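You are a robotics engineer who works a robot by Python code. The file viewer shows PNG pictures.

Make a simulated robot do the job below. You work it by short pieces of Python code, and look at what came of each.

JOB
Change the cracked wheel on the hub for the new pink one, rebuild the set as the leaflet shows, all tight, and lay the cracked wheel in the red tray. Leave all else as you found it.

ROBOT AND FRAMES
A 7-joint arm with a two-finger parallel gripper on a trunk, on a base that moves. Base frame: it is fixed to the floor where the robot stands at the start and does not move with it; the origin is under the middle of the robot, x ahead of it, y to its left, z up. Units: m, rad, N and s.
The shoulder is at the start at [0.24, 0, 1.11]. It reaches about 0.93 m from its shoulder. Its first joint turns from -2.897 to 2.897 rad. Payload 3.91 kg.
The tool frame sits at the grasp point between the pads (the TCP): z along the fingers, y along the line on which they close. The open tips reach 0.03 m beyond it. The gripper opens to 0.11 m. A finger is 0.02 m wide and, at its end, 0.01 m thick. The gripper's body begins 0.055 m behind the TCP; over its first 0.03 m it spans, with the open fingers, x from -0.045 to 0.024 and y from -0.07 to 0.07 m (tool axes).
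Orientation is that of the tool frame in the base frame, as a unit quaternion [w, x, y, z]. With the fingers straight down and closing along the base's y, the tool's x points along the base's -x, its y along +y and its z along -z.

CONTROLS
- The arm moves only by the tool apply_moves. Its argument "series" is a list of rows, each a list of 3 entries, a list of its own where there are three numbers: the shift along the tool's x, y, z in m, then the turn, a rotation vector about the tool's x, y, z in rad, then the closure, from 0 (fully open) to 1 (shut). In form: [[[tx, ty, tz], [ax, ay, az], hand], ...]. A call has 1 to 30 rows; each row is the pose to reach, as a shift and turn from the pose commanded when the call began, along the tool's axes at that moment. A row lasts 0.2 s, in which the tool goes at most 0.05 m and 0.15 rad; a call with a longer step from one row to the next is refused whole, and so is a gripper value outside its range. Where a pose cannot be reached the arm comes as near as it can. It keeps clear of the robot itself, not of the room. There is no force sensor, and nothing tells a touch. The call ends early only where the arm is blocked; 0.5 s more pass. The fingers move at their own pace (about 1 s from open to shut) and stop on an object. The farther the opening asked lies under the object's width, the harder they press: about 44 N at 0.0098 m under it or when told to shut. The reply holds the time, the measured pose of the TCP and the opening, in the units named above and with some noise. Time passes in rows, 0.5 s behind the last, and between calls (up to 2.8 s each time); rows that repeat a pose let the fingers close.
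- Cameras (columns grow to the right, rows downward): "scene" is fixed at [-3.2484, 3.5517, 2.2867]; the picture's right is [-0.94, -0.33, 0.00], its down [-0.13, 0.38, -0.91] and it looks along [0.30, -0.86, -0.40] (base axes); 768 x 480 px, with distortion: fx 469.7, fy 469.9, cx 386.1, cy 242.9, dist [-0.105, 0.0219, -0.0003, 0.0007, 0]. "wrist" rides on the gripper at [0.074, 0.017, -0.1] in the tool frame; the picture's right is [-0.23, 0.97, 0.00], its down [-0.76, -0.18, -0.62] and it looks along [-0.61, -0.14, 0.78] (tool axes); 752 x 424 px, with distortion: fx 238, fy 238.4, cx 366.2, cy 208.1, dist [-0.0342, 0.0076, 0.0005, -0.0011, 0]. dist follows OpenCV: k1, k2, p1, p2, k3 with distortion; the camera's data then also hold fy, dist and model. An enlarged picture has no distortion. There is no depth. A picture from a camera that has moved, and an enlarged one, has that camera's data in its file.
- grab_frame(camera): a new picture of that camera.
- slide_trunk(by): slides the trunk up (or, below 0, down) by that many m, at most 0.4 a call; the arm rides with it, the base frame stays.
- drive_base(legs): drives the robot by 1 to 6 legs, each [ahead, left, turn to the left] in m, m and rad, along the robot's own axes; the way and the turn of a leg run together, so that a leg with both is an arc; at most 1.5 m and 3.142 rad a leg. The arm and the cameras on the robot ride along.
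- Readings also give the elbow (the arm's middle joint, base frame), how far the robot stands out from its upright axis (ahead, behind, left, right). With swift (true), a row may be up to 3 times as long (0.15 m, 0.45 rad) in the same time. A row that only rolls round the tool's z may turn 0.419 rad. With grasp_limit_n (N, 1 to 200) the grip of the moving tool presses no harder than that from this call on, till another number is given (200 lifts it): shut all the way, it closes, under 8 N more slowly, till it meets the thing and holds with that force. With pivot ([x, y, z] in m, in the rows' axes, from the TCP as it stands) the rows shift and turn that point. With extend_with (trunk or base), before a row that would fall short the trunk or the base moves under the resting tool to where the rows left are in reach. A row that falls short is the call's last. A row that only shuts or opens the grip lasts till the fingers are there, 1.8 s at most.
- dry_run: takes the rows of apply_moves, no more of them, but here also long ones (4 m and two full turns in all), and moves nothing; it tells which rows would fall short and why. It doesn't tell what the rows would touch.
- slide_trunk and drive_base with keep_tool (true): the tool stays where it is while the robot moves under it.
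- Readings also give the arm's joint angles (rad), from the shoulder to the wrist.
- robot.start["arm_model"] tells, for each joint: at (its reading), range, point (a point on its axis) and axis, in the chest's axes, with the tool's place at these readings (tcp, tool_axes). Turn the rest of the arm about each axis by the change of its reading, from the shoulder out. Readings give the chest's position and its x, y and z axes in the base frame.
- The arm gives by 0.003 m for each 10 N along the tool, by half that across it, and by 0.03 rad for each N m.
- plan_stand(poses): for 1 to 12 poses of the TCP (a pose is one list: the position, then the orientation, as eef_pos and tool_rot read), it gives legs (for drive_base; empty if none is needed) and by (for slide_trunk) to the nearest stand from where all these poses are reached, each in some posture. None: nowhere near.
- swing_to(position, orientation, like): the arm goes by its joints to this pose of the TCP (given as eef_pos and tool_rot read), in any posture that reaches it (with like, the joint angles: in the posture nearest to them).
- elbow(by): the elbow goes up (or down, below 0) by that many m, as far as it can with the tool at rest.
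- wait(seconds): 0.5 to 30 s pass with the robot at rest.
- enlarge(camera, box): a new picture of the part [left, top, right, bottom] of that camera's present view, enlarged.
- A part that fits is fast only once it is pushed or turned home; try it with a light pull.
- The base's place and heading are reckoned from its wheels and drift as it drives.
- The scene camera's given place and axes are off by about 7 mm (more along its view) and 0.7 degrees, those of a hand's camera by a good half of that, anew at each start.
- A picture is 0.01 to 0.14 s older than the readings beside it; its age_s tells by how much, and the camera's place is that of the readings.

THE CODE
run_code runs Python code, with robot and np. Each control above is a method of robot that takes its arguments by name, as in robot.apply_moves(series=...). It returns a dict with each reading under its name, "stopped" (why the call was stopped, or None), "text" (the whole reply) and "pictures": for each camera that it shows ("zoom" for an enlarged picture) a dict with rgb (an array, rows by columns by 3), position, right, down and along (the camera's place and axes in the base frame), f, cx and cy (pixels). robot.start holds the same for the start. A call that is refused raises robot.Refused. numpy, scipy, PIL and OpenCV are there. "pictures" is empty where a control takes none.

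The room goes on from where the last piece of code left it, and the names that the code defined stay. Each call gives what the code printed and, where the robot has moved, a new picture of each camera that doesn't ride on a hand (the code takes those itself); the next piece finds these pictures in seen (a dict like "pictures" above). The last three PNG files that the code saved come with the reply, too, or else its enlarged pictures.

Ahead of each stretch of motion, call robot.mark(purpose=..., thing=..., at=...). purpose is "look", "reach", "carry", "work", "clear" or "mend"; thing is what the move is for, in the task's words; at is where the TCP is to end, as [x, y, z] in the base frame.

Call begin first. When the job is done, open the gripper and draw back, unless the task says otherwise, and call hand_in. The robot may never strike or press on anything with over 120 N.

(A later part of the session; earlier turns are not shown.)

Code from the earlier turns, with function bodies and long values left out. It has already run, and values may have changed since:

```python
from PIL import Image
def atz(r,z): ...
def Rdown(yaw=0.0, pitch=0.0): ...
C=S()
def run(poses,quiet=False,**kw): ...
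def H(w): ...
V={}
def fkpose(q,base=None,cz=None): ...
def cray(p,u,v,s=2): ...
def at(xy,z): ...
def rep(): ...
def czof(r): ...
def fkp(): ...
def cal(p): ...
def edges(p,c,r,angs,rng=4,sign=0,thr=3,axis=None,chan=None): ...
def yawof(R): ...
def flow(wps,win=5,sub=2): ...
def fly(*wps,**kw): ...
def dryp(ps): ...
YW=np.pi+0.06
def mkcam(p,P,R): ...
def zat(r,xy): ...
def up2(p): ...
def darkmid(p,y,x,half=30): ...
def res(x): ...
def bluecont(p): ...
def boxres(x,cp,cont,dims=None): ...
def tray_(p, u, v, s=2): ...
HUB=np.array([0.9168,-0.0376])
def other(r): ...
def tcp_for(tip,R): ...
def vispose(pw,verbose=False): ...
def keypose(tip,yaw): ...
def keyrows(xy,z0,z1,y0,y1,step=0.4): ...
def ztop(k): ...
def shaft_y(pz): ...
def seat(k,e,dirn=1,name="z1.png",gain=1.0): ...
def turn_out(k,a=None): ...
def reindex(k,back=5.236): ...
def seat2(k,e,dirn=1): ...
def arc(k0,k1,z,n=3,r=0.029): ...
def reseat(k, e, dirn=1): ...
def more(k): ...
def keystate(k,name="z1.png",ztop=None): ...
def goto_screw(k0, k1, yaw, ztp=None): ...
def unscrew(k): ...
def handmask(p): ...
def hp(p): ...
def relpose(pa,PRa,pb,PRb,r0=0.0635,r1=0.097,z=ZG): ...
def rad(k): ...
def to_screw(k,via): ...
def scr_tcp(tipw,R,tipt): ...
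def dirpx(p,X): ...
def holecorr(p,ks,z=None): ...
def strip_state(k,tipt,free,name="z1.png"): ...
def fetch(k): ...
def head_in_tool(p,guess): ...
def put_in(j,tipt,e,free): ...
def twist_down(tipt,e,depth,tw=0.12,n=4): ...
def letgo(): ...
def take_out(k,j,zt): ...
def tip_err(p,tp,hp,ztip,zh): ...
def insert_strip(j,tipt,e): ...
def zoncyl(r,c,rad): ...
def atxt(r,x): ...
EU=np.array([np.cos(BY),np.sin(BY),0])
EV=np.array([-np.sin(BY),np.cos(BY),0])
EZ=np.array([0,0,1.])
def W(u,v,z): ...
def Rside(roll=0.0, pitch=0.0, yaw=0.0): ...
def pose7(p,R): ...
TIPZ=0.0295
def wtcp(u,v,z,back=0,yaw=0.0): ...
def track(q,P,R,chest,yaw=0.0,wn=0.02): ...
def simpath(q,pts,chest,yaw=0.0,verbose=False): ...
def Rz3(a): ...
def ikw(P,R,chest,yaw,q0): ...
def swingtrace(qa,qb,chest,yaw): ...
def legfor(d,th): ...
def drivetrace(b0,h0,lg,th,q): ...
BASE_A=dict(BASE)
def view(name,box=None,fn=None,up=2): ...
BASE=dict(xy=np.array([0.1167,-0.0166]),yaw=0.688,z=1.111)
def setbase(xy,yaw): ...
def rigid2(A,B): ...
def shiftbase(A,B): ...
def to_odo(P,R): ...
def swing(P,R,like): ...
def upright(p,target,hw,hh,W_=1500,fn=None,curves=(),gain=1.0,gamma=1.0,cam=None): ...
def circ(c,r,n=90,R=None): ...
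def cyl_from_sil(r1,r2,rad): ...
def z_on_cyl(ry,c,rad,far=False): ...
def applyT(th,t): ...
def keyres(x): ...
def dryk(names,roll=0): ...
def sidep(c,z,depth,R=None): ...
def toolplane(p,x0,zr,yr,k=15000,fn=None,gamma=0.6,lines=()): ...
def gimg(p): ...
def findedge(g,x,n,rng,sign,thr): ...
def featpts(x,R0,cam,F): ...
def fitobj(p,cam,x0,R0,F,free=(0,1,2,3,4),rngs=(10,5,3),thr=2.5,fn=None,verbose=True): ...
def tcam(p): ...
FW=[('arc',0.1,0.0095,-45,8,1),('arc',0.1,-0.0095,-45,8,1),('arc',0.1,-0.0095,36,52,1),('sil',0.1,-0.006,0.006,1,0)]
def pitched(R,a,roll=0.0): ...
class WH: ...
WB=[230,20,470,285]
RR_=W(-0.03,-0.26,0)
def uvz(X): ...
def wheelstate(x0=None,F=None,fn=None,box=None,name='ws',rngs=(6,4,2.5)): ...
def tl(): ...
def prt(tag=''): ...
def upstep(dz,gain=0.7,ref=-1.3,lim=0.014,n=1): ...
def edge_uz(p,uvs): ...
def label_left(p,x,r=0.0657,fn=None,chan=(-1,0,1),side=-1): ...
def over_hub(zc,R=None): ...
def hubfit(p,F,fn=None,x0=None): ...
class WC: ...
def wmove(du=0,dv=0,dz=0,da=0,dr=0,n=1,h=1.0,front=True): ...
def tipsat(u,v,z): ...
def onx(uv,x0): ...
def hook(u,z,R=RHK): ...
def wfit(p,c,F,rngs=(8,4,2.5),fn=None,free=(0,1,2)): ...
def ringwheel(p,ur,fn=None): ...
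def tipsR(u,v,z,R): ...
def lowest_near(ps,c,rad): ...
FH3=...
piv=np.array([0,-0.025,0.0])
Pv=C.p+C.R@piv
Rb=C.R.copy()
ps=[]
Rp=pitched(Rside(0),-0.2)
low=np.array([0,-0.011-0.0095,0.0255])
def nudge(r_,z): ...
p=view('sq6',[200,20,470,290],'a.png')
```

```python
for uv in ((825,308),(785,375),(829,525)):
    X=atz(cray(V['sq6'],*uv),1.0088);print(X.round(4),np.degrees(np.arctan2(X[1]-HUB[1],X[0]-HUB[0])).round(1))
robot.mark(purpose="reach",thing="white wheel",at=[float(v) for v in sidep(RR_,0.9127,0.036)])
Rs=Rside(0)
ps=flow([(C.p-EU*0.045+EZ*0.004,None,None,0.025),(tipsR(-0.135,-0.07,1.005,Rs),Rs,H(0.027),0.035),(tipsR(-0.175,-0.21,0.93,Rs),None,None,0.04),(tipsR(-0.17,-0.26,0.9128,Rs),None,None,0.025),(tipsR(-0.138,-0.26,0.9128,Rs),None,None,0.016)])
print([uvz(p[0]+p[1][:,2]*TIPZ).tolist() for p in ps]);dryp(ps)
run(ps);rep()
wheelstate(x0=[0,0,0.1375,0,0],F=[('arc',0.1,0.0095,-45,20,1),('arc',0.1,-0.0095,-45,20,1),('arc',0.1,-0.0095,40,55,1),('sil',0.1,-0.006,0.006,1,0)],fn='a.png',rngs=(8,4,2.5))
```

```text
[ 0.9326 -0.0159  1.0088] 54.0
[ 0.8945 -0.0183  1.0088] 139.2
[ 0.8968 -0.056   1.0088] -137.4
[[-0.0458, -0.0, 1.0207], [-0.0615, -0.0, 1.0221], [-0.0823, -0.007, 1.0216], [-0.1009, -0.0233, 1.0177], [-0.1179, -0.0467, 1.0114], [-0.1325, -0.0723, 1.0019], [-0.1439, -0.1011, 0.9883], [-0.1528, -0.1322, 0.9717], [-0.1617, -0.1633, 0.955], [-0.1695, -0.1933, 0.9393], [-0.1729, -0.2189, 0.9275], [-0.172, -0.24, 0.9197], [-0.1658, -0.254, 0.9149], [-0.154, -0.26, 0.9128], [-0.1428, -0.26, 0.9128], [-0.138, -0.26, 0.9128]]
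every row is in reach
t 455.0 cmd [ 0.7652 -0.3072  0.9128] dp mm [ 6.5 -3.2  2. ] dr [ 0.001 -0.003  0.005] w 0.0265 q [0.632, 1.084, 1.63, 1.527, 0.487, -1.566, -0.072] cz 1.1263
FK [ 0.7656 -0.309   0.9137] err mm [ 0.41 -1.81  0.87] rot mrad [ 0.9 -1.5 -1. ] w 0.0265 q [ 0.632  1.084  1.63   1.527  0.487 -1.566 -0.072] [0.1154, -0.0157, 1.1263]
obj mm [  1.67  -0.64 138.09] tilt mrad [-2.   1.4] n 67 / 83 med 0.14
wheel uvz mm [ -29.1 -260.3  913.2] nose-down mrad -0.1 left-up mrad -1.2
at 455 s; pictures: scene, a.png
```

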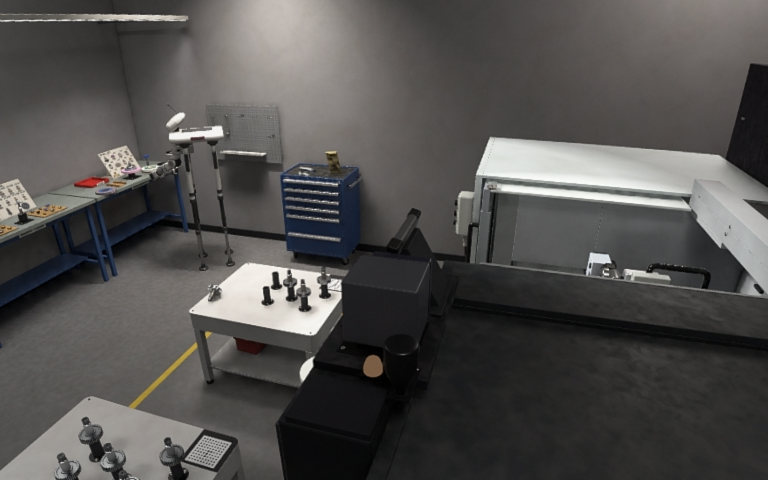

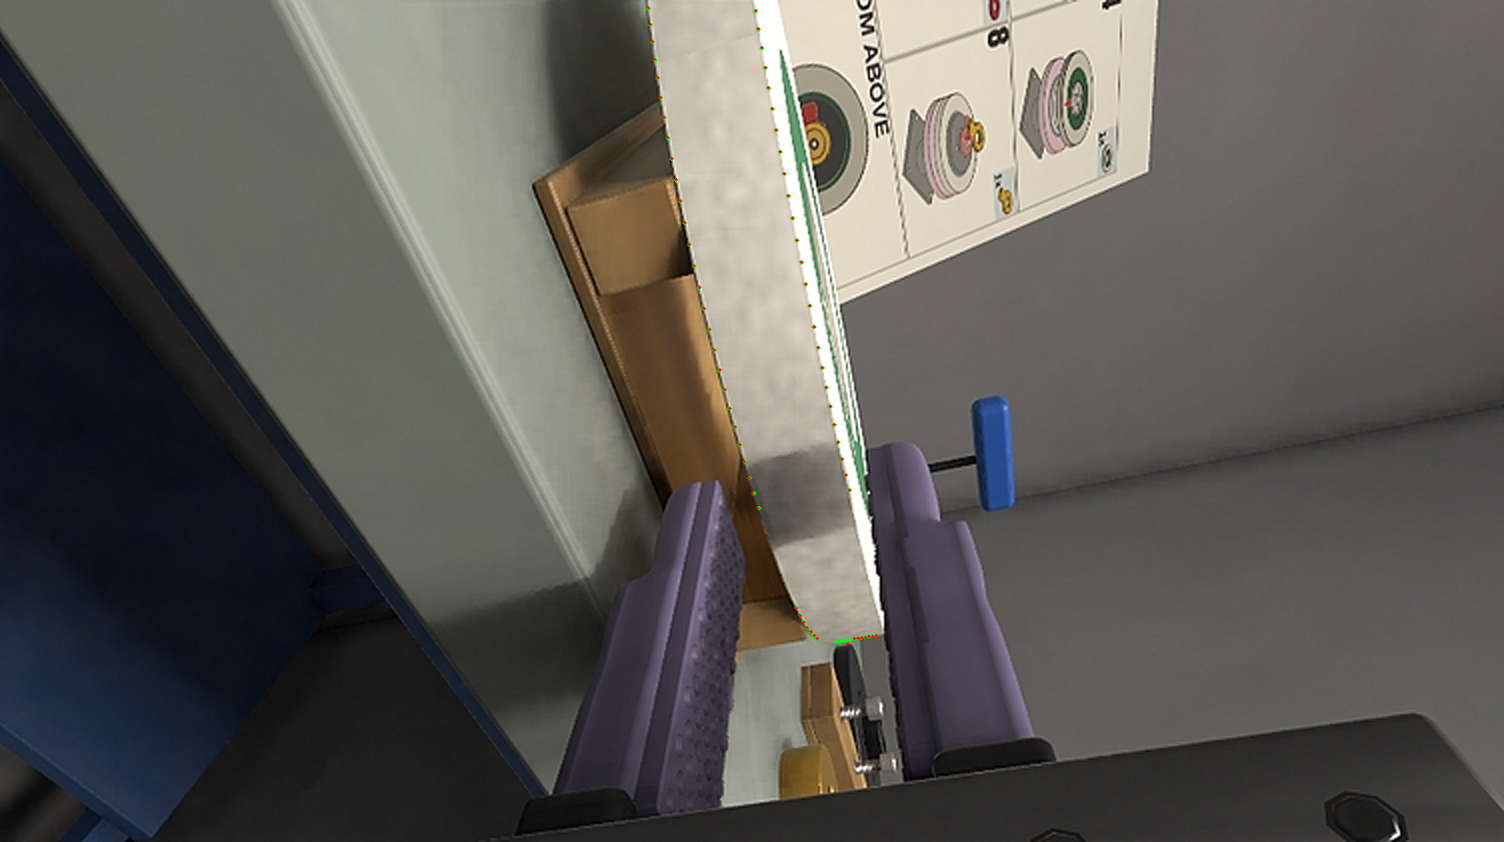

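```python
T=C.p+EU*0.0447+EV*0.0008-EZ*0.0003
fly((T-EU*0.015,None,None,0.018),(T,None,None,0.009));rep()
wheelstate(x0=[0,0,0.0935,0,0],F=FW,rngs=(8,4,2.5),fn='a.png')
```

```text
rows 6
t 456.5 cmd [ 0.8098 -0.3037  0.9125] dp mm [ 9.  -1.   1.3] dr [ 0.001 -0.003  0.005] w 0.0265 q [0.648, 1.105, 1.593, 1.4, 0.469, -1.449, -0.096] cz 1.1263
FK [ 0.8104 -0.3045  0.9138] err mm [ 0.65 -0.84  1.33] rot mrad [ 0.8 -0.1 -2.3] w 0.0265 q [ 0.648  1.105  1.593  1.4    0.469 -1.449 -0.096] [0.1154, -0.0157, 1.1263]
obj mm [-0.49 -0.28 92.96] tilt mrad [0.1 1.3] n 58 / 72 med 0.09
wheel uvz mm [ -29.2 -260.8  913.6] nose-down mrad 1.2 left-up mrad 0.9
at 457 s; pictures: scene, a.png
```

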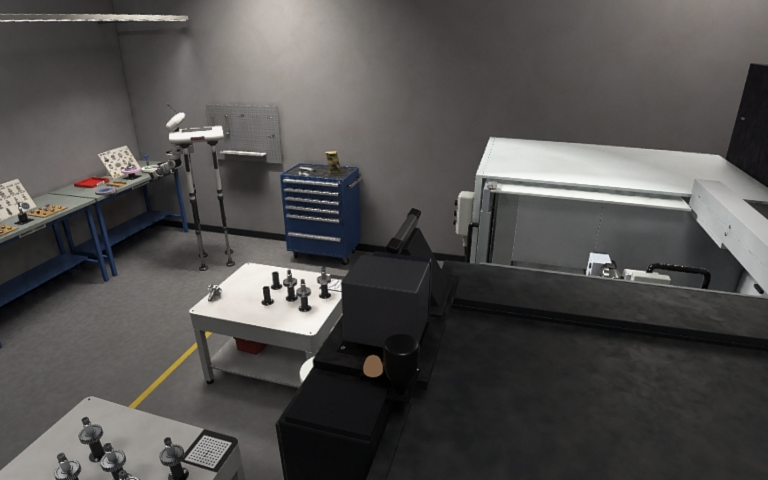

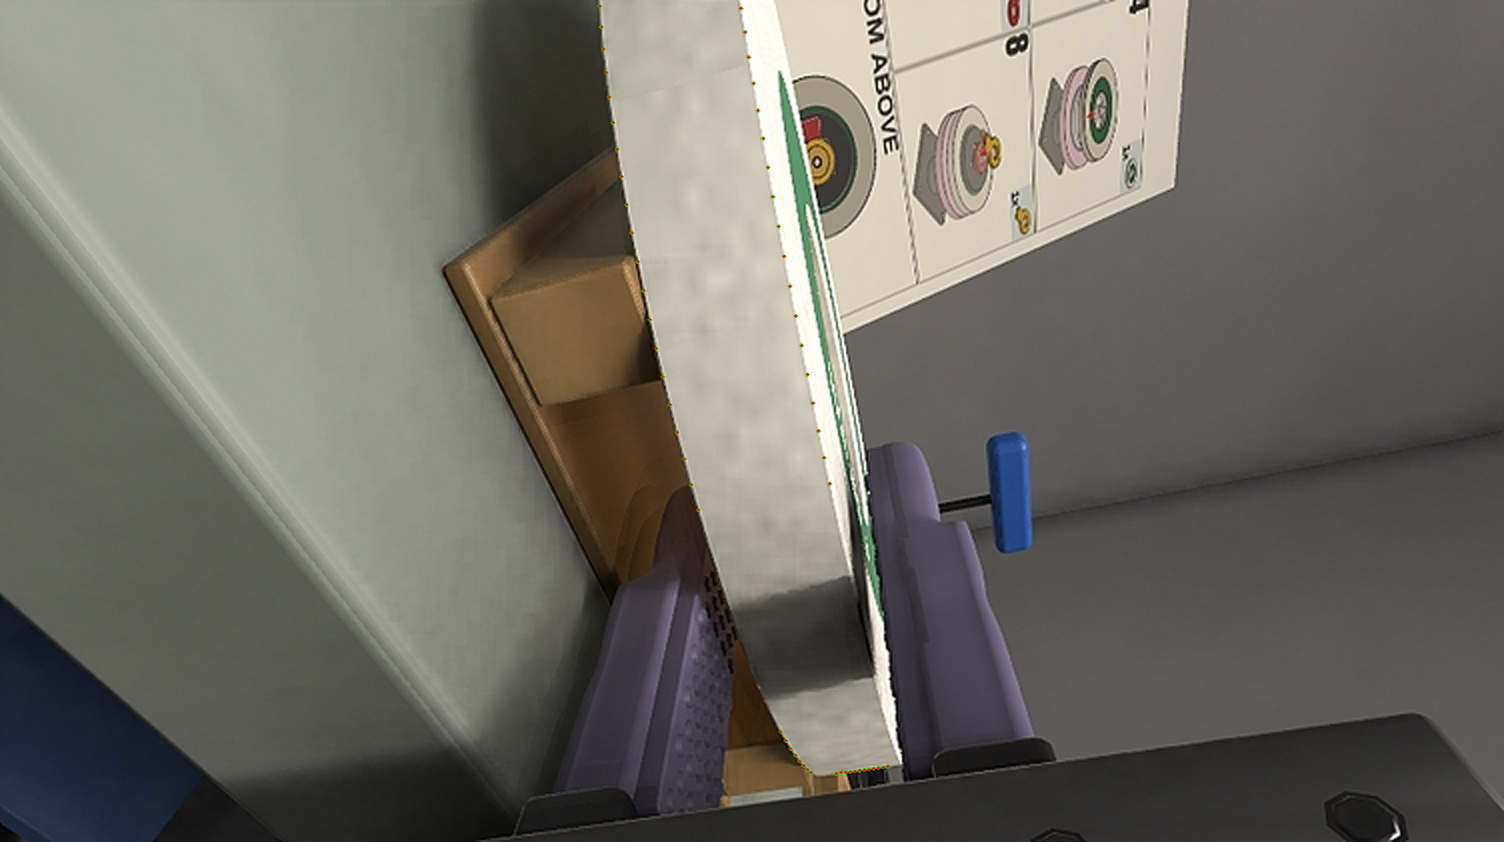

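```python
Pg=C.p.copy();Rg=C.R.copy()
WH.x=np.array([-0.0005,0,0.093,0,0])
OFFS=np.array([0.0012,-0.0002,0.0005])
robot.mark(purpose="carry",thing="white wheel",at=[float(x) for x in over_hub(1.0)])
run([(Pg,Rg,1.0)],quiet=True)
Rl=pitched(Rside(0),0.004,-0.002)
Th=over_hub(1.029,Rl)-OFFS
ps=flow([(Pg+EZ*0.008,pitched(Rg,0.025),None,0.006),(Pg+EZ*0.04,pitched(Rg,0.015),None,0.018),(at(Pg,1.04)+EV*0.025+EU*0.004,Rl,None,0.035),(at(Th,1.094)-EV*0.13,None,None,0.035),(at(Th,1.095)-EV*0.02,None,None,0.03),(at(Th,1.088),None,None,0.015),(at(Th,1.05),None,None,0.018),(Th,None,None,0.01)])
print([uvz(p[0]+p[1]@WH.x[:3]).tolist() for p in ps])
run(ps);prt();rep()
wheelstate(x0=WH.x,F=FW,name='wh3');p=view('wh3z',[200,20,450,270])
FHS=[('arc',0.0657,-0.0256,-90,50,0),('sil',0.06,-0.022,-0.013,-1,0),('arc',0.06,-0.0253,-70,45,0),('sil',0.0377,-0.007,-0.002,-1,0),('sil',0.0123,0.039,0.042,1,0),('sil',0.0123,0.039,0.042,-1,0),('arc',0.0995,-0.026,-55,20,0)]
a,t,xh=hubfit(p,FHS,'a.png');print((WH.x[:3]-a)*1000)
```

```text
[[-0.0298, -0.2597, 0.9132], [-0.0298, -0.2597, 0.9166], [-0.0298, -0.2597, 0.9254], [-0.0298, -0.2597, 0.9384], [-0.0294, -0.2572, 0.9579], [-0.0285, -0.2514, 0.9827], [-0.0271, -0.243, 1.0115], [-0.0241, -0.2282, 1.0364], [-0.0188, -0.2047, 1.0558], [-0.0117, -0.1747, 1.0712], [-0.0054, -0.145, 1.0851], [-0.0019, -0.1162, 1.093], [-0.0012, -0.0885, 1.0947], [-0.0012, -0.061, 1.095], [-0.0012, -0.0349, 1.0948], [-0.0012, -0.0145, 1.0925], [-0.0012, -0.0037, 1.0852], [-0.0012, 0.0003, 1.0732], [-0.0012, 0.0003, 1.0586], [-0.0012, 0.0003, 1.0466], [-0.0012, 0.0003, 1.0372], [-0.0012, 0.0003, 1.0311], [-0.0012, 0.0003, 1.0285]]
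t 463.2 cmd [ 0.8227 -0.0425  1.0281] dp mm [ 5.1 -0.4  1. ] dr [-0.001  0.003  0.011] w 0.02 q [-0.098, 1.196, 1.587, 1.981, 0.309, -1.243, 0.136] cz 1.1252
 t 463.2 centre [  -0.9    1.  1029. ] nose-down -2.2 left-up -3.3 | cmd nose-up 4.0 err [0.3 0.5 0.6] chest [0.1164, -0.0158, 1.1252]
FK [ 0.823  -0.042   1.0288] err mm [0.29 0.5  0.62] rot mrad [-1.4  1.7  2.7] w 0.02 q [-0.098  1.196  1.587  1.981  0.309 -1.243  0.136] [0.1164, -0.0158, 1.1252]
obj mm [-0.96  0.   92.62] tilt mrad [ 0.  -2.5] n 55 / 72 med 0.1
wheel uvz mm [  -1.2    0.5 1029. ] nose-down mrad -4.8 left-up mrad -3.2
hub axis at the hand's plane: x -1.23 z 91.79 mm; wheel centre height 1028.05; hand nose-up -1.6 left-down -1.0 mrad
[0.2651 0.0049 0.8319]
at 463 s; pictures: scene, a.png
```

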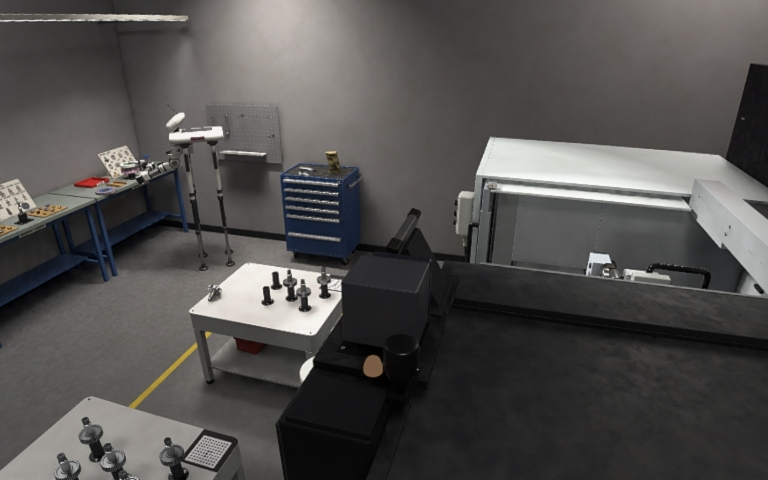

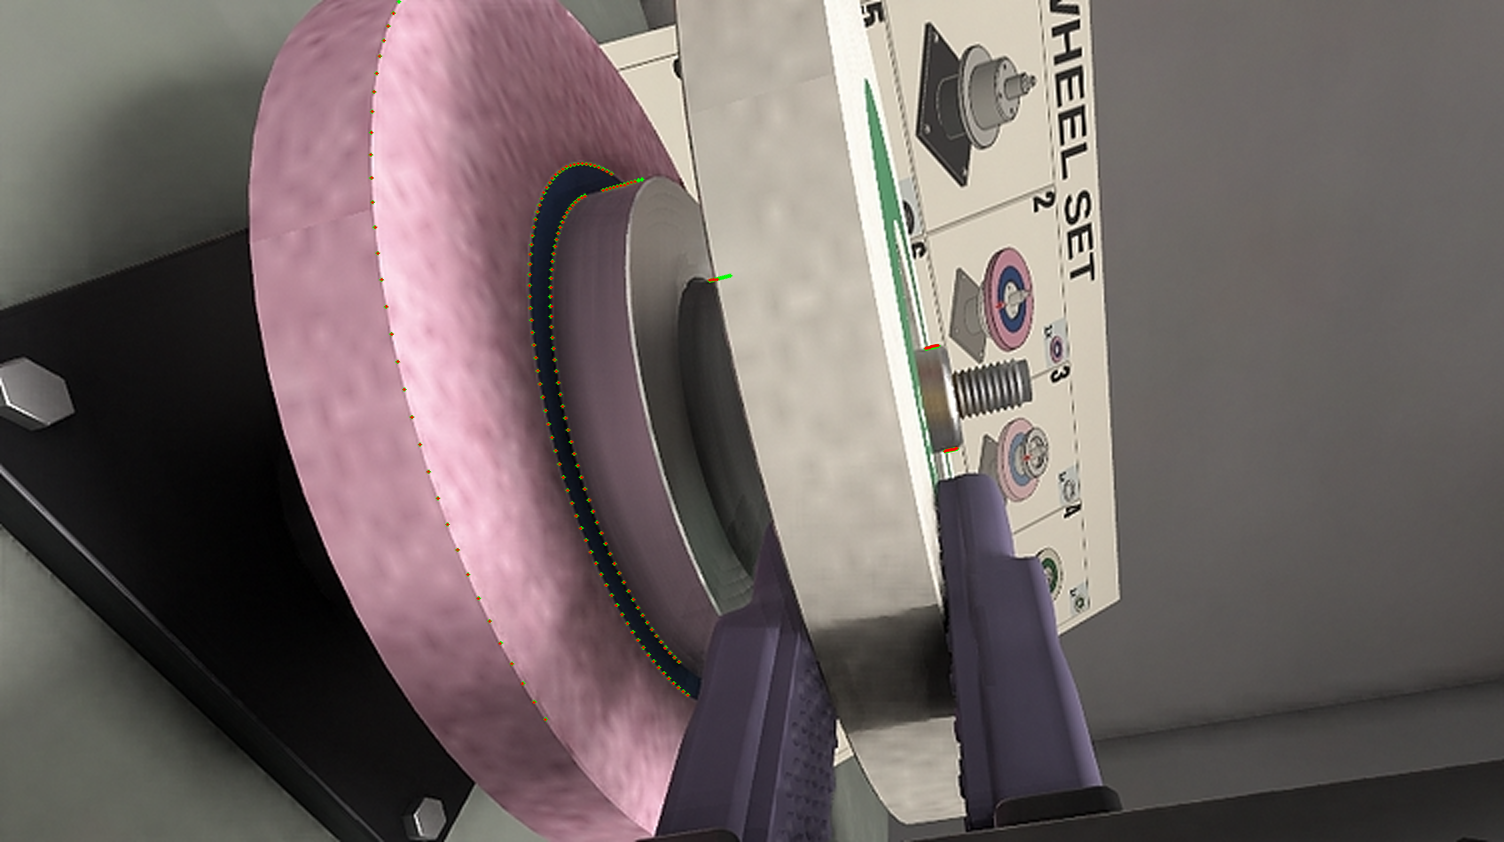

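```python
WH.x=np.array([-0.00096,0,0.0926,0,0])
WC.c=C.p+C.R@WH.x[:3];WC.a=0.0;WC.r=0.0;WC.R0=C.R.copy()
wmove(du=-0.0007,dv=-0.0003,dz=-0.019,da=-0.002,dr=0.001,n=6)
c,p_,r_=tl();lag=c[2]-WC.c[2]*1000;print(lag)
if lag<3.0 and abs(p_)<14: wmove(dz=-0.0092,n=3)
p=view('wh4',WB);FHW=[('arc',0.0995,-0.026,-50,5,0),('arc',0.1,-0.0455,-45,0,0),('sil',0.0123,0.016,0.04,1,0),('sil',0.0123,0.016,0.04,-1,0),('arc',0.0123,0.0425,-60,60,1)];hubfit(p,FHW,'a.png');hubfit(V['w2'],FHW);
```

```text
t 464.8 centre [  -1.5   -0.7 1014. ] nose-down -26.2 left-up -3.7 | cmd nose-up 2.0 err [ 0.8 -0.3  2.3] chest [0.1162, -0.0158, 1.1254]
4.500679997733187
hub axis at the hand's plane: x -1.49 z 94.27 mm; wheel centre height 1013.45; hand nose-up 15.7 left-down -17.3 mrad
hub axis at the hand's plane: x -1.33 z 94.00 mm; wheel centre height 1000.25; hand nose-up -5.4 left-down -18.6 mrad
at 465 s; pictures: scene, a.png
```

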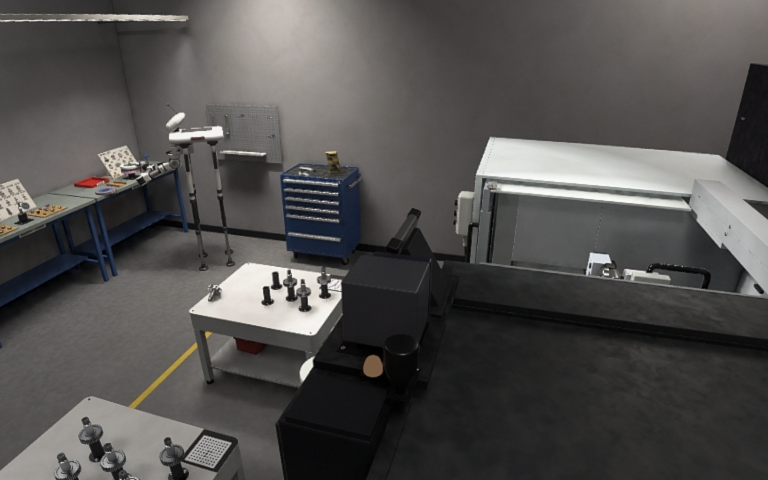

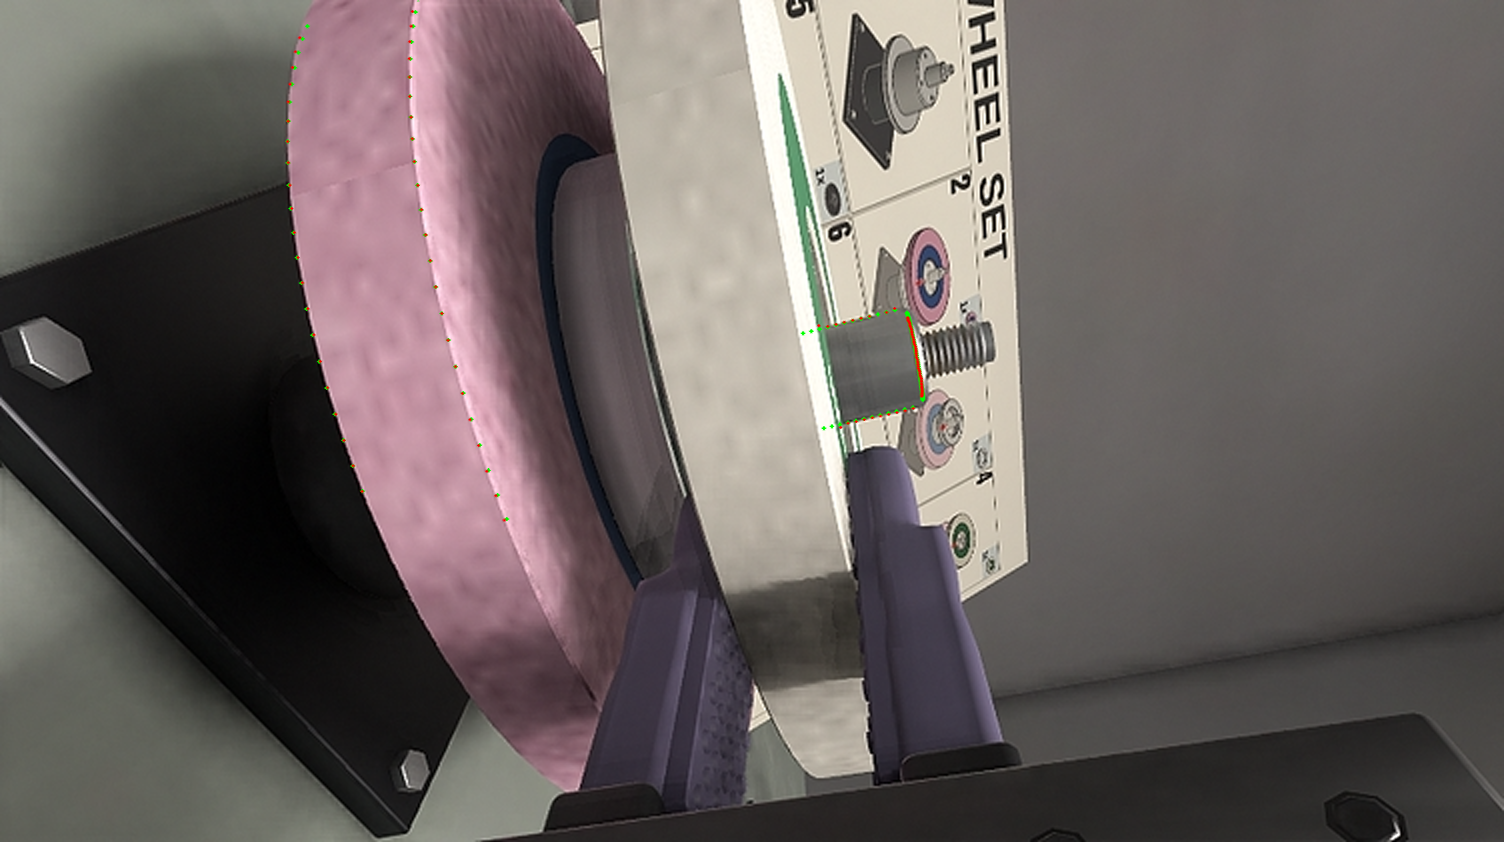

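```python
wmove(du=0.0006,dz=0.0005,da=-0.012,n=2)
c,p_,r_=tl();lag=c[2]-WC.c[2]*1000;print(lag)
p=view('wh4',WB);hubfit(p,FHW,'a.png');
```

```text
t 465.4 centre [  -1.5   -1.5 1009. ] nose-down 15.5 left-up -1.1 | cmd nose-up -10.0 err [ 0.2 -1.4 -0.5] chest [0.1167, -0.0157, 1.1251]
-0.9993200022669271
hub axis at the hand's plane: x -1.21 z 93.61 mm; wheel centre height 1007.33; hand nose-up -24.9 left-down -18.0 mrad
at 465 s; pictures: scene, a.png
```

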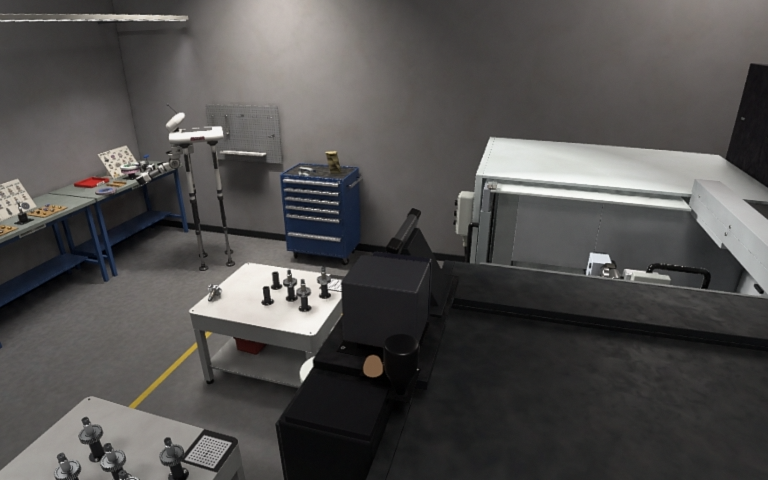

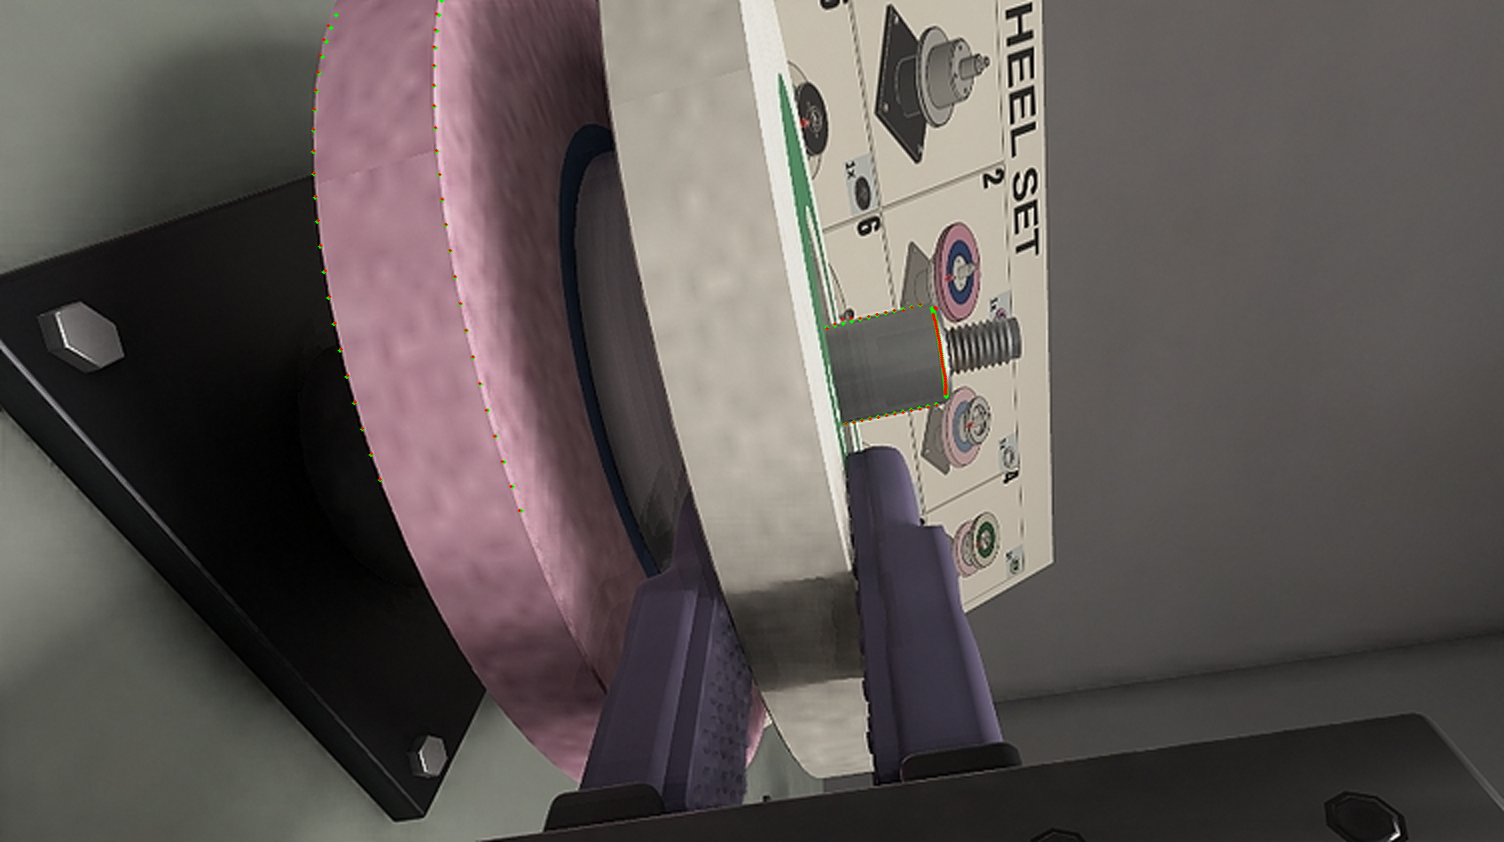

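```python
wmove(dz=-0.0092,da=0.012,n=3)
p=view('wh5',WB);hubfit(p,FHW,'a.png');
```

```text
t 466.4 centre [  -1.6   -1.2 1001.3] nose-down -2.0 left-up 1.4 | cmd nose-up 2.0 err [ 0.1 -0.6  0.5] chest [0.1165, -0.0157, 1.1252]
hub axis at the hand's plane: x -1.44 z 94.28 mm; wheel centre height 1000.53; hand nose-up -7.9 left-down -17.8 mrad
at 466 s; pictures: scene, a.png
```

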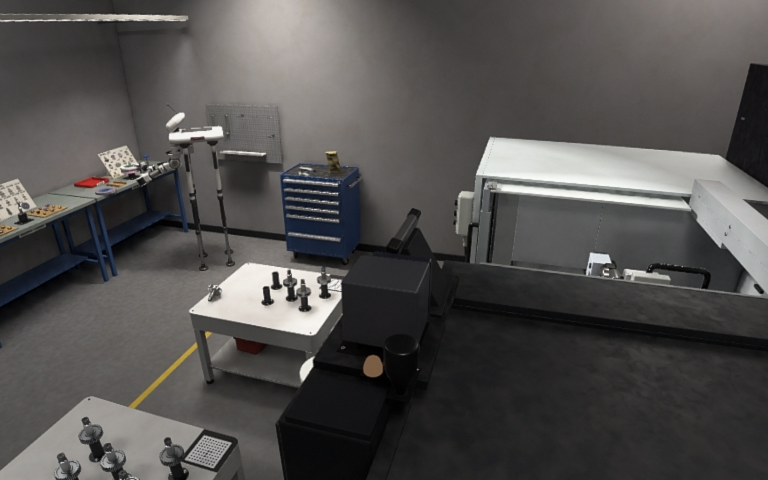

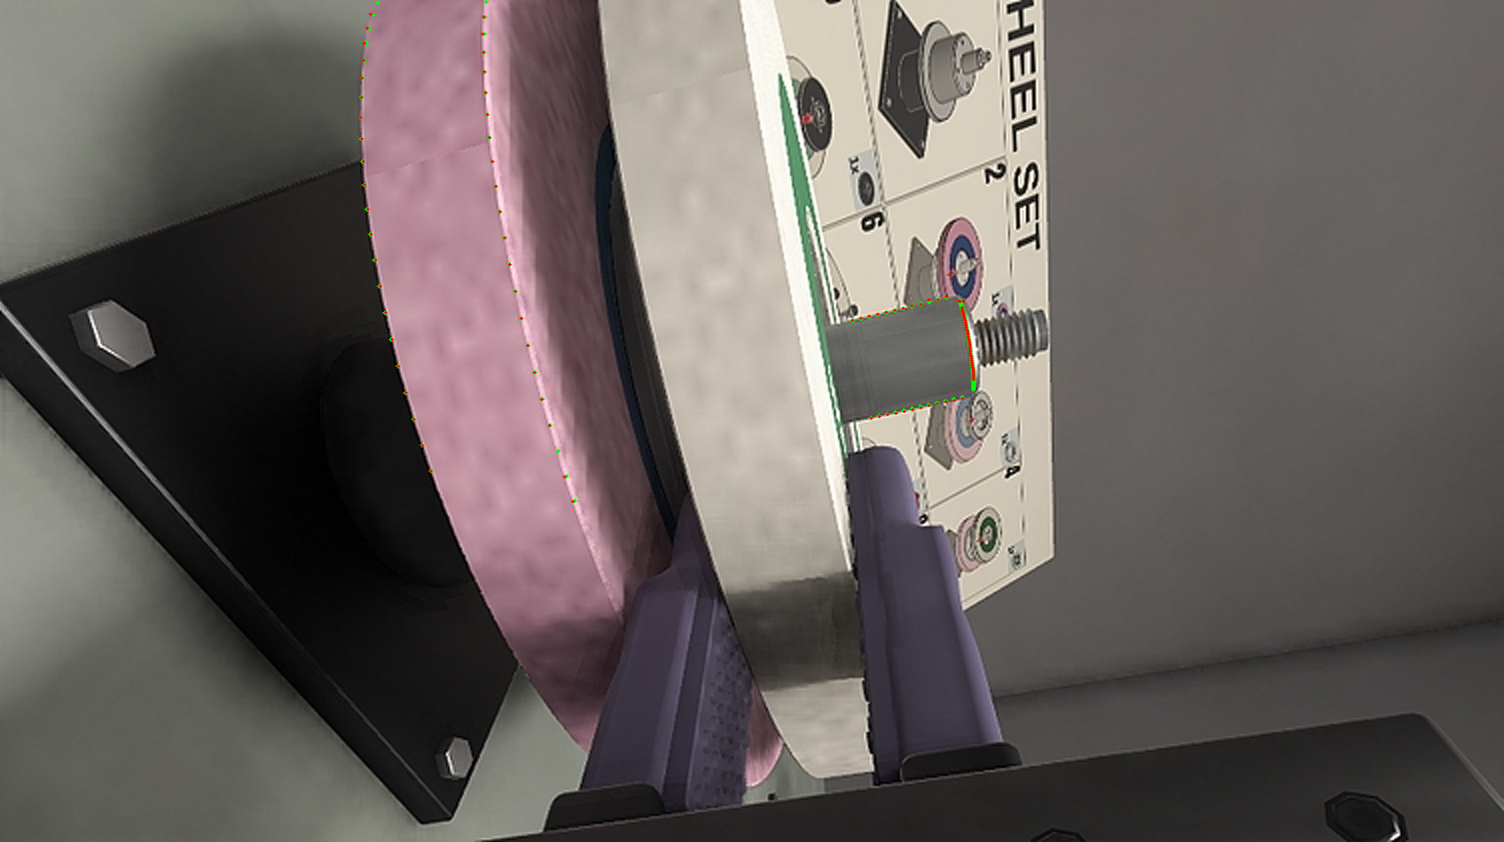

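```python
PRE=wtcp(0,0,1.02,0.115)
robot.mark(purpose="clear",thing="white wheel",at=[float(x) for x in PRE])
P=C.p+EZ*0.0004
run([(P,C.R,H(0.0232))],quiet=True);prt()
fly((P-EU*0.014,None,None,0.007),(P-EU*0.045,None,None,0.015),(PRE,Rside(0),H(0.056),0.03));rep()
p=view('wh6',[180,0,530,200]);upright(p,at(HUB,0.99),0.125,0.085,fn='a.png',gamma=0.7,curves=[circ(at(HUB,z),0.1) for z in(1.0094,0.9904,0.9734,0.9545)]+[circ(at(HUB,0.9743),0.06),circ(at(HUB,1.044),0.0123,24)])
qT=np.array([0.061,1.93,1.548,1.723,1.21,1.538,-1.843]);swingtrace(C.q,qT,np.r_[BASE['xy'],czof(C.r)],BASE['yaw'])
```

```text
t 467.1 centre [  -2.1   -1.5 1003.3] nose-down 1.4 left-up 1.9 | cmd nose-up 2.0 err [-0.4 -0.8  2.4] chest [0.1159, -0.0158, 1.1254]
rows 9
t 469.9 cmd [ 0.7077 -0.0502  1.02  ] dp mm [ 4.4 -0.7  0.3] dr [ 0.    -0.006  0.008] w 0.0555 q [-0.222, 1.108, 1.726, 2.327, 0.424, -1.47, 0.208] cz 1.1268
FK [ 0.7058 -0.051   1.0207] err mm [-1.89 -0.89  0.75] rot mrad [ 0.1 -2.  -1.7] w 0.0555 q [-0.222  1.108  1.726  2.327  0.424 -1.47   0.208] [0.1153, -0.016, 1.1268]
0.0 [ 0.706 -0.051  1.021] z [1.   0.06 0.  ] minz 0.951 maxx 0.736 wrist [ 0.5  -0.06  1.02] elb [0.41 0.28 0.96]
0.17 [ 0.725 -0.135  1.081] z [ 0.9  -0.37  0.24] minz 0.982 maxx 0.757 wrist [ 0.54 -0.06  1.03] elb [0.44 0.29 1.01]
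0.33 [ 0.704 -0.212  1.101] z [ 0.61 -0.76  0.22] minz 1.005 maxx 0.725 wrist [ 0.58 -0.06  1.06] elb [0.46 0.28 1.06]
0.5 [ 0.672 -0.253  1.078] z [ 0.28 -0.96 -0.06] minz 1.009 maxx 0.731 wrist [ 0.61 -0.06  1.09] elb [0.47 0.28 1.11]
0.67 [ 0.654 -0.239  1.036] z [ 0.05 -0.87 -0.49] minz 0.996 maxx 0.74 wrist [ 0.64 -0.06  1.14] elb [0.48 0.26 1.16]
0.83 [ 0.66  -0.176  1.015] z [-0.03 -0.51 -0.86] minz 0.976 maxx 0.751 wrist [ 0.67 -0.07  1.19] elb [0.49 0.24 1.21]
1.0 [ 0.675 -0.085  1.05 ] z [-0. -0. -1.] minz 1.02 maxx 0.753 wrist [ 0.68 -0.09  1.25] elb [0.48 0.22 1.25]
at 470 s; pictures: scene, a.png
```

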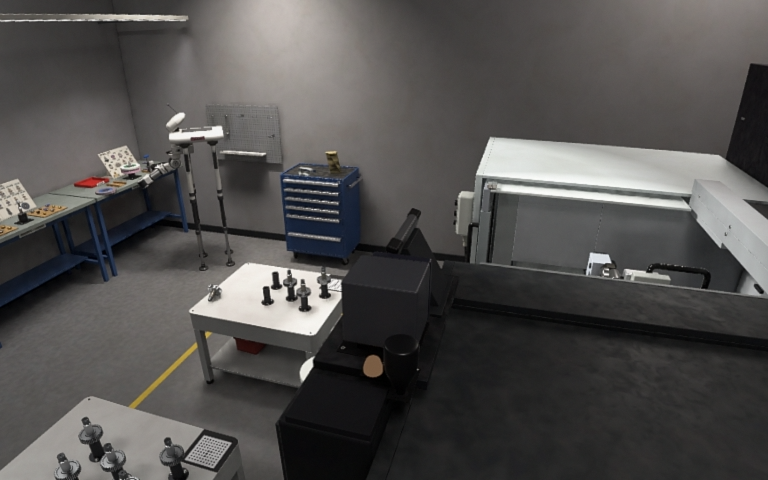

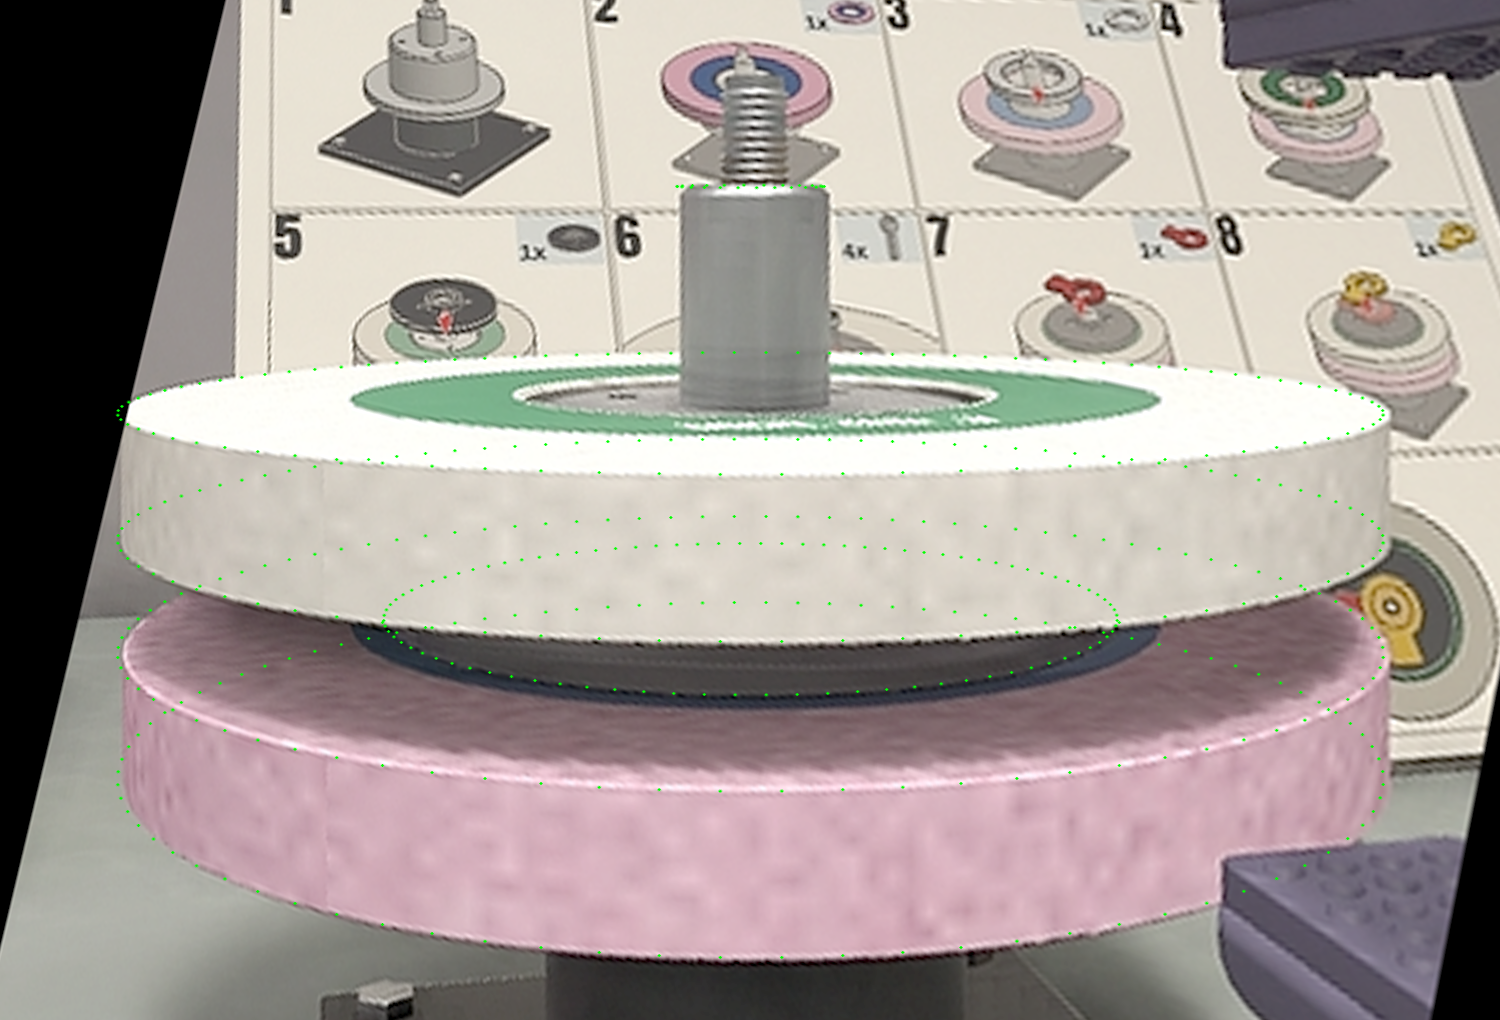

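```python
robot.mark(purpose="reach",thing="black flange",at=[1.005,-0.585,0.9215])
r=robot.slide_trunk(by=0.03);C.p=C.p+EZ*0.03;other(r)
Pt,Rt_=fkpose(qT,cz=1.156);Rt_=Rdown(YW+BASE['yaw']+0.002)
print(Pt)
swing(Pt,Rt_,qT)
b0=BASE['xy']-0.14*np.array([np.cos(BASE['yaw']),np.sin(BASE['yaw'])]);b1=BASE_A['xy']-0.14*np.array([1,-0.002]);th=BASE_A['yaw']-BASE['yaw']
lg2=legfor(Rz3(-BASE['yaw'])[:2,:2]@(b1-b0),th);print(lg2,th);drivetrace(b0,BASE['yaw'],lg2,th,C.q)
```

```text
stopped None; time 470.9; eef_pos [0.7104, -0.0516, 1.0498]; tool_rot [0.483, 0.483, 0.516, 0.517]; gripper_width 0.0555; joint angles [-0.22, 1.119, 1.726, 2.328, 0.419, -1.475, 0.201]; robot x, y, heading [0.0099, -0.1105, 0.693]; chest position [0.1149, -0.0156, 1.1546]; 
[ 0.6755 -0.0852  1.0791]
stopped None; time 475.2; eef_pos [0.6801, -0.0865, 1.0794]; tool_rot [0.002, 0.93, 0.367, -0.002]; gripper_width 0.0555; joint angles [0.059, 1.944, 1.557, 1.723, 1.196, 1.525, -1.838]; robot x, y, heading [0.0098, -0.1106, 0.693]; chest position [0.1148, -0.0157, 1.1548]; 
FK [ 0.6753 -0.0852  1.079 ] err mm [-0.12  0.01 -0.12] rot mrad [-4.5  1.8 -0.4] w 0.0555 q [ 0.059  1.944  1.557  1.723  1.196  1.525 -1.838] [0.1148, -0.0157, 1.1548]
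[ 0.2537 -0.1931] -0.686899264003209
0.0 base [ 0.002 -0.1  ] tcp [ 0.675 -0.085  1.08 ] hubdist 0.164 elb [0.48 0.22 1.29]
0.13 base [ 0.042 -0.1  ] tcp [ 0.714 -0.143  1.08 ] hubdist 0.137 elb [0.55 0.18 1.29]
0.25 base [ 0.082 -0.104] tcp [ 0.747 -0.205  1.08 ] hubdist 0.157 elb [0.61 0.13 1.29]
0.38 base [ 0.121 -0.111] tcp [ 0.775 -0.268  1.08 ] hubdist 0.21 elb [0.66 0.08 1.29]
0.5 base [ 0.16  -0.121] tcp [ 0.798 -0.334  1.08 ] hubdist 0.255 elb [0.72 0.02 1.29]
0.63 base [ 0.197 -0.135] tcp [ 0.815 -0.402  1.08 ] hubdist 0.307 elb [ 0.76 -0.04  1.29]
0.75 base [ 0.233 -0.152] tcp [ 0.826 -0.471  1.08 ] hubdist 0.369 elb [ 0.81 -0.11  1.29]
0.88 base [ 0.268 -0.172] tcp [ 0.831 -0.541  1.08 ] hubdist 0.436 elb [ 0.84 -0.18  1.29]
1.0 base [ 0.3   -0.195] tcp [ 0.83 -0.61  1.08] hubdist 0.506 elb [ 0.87 -0.25  1.29]
at 475 s; pictures: scene
```

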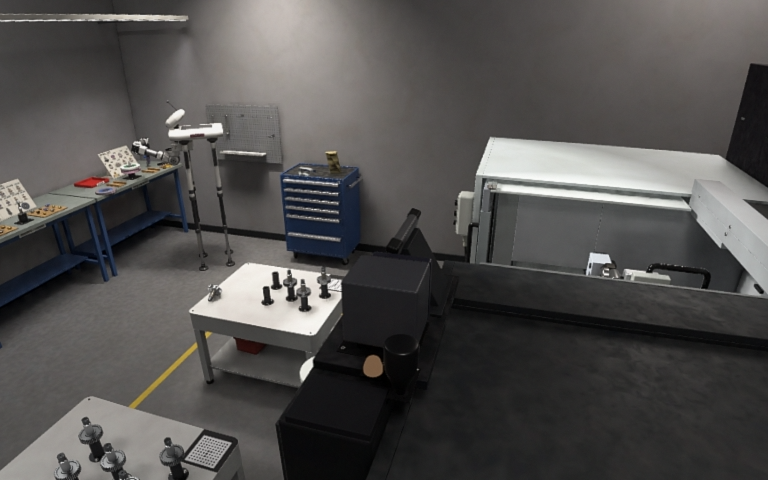

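```python
BASE_B=BASE
Prel=Rz3(-BASE['yaw'])@(C.p-np.r_[BASE['xy'],0]);Rrel=Rz3(-BASE['yaw'])@C.R
r=robot.drive_base(legs=[[float(lg2[0]),float(lg2[1]),float(th)]]);other(r)
BASE=dict(xy=BASE_A['xy'].copy(),yaw=BASE_A['yaw'],z=1.111)
C.p=Rz3(BASE['yaw'])@Prel+np.r_[BASE['xy'],0];C.R=Rz3(BASE['yaw'])@Rrel;rep()
view('d2',None,'w.png');Image.fromarray(V['d0']['rgb']).resize((1504,848),Image.LANCZOS).save('a.png')
```

```text
stopped None; time 477.7; eef_pos [0.833, -0.6056, 1.0808]; tool_rot [-0.001, 0.999, 0.035, 0.0]; gripper_width 0.0555; joint angles [0.063, 1.948, 1.56, 1.723, 1.197, 1.529, -1.84]; robot x, y, heading [0.3008, -0.1953, 0.006]; chest position [0.4407, -0.1944, 1.1551]; 
FK [ 0.8291 -0.6102  1.0794] err mm [-0.6   0.19  0.34] rot mrad [ 4.  -1.7 -1.4] w 0.0555 q [ 0.063  1.948  1.56   1.723  1.197  1.529 -1.84 ] [0.4407, -0.1944, 1.1551]
at 478 s; pictures: scene, w.png, a.png
```

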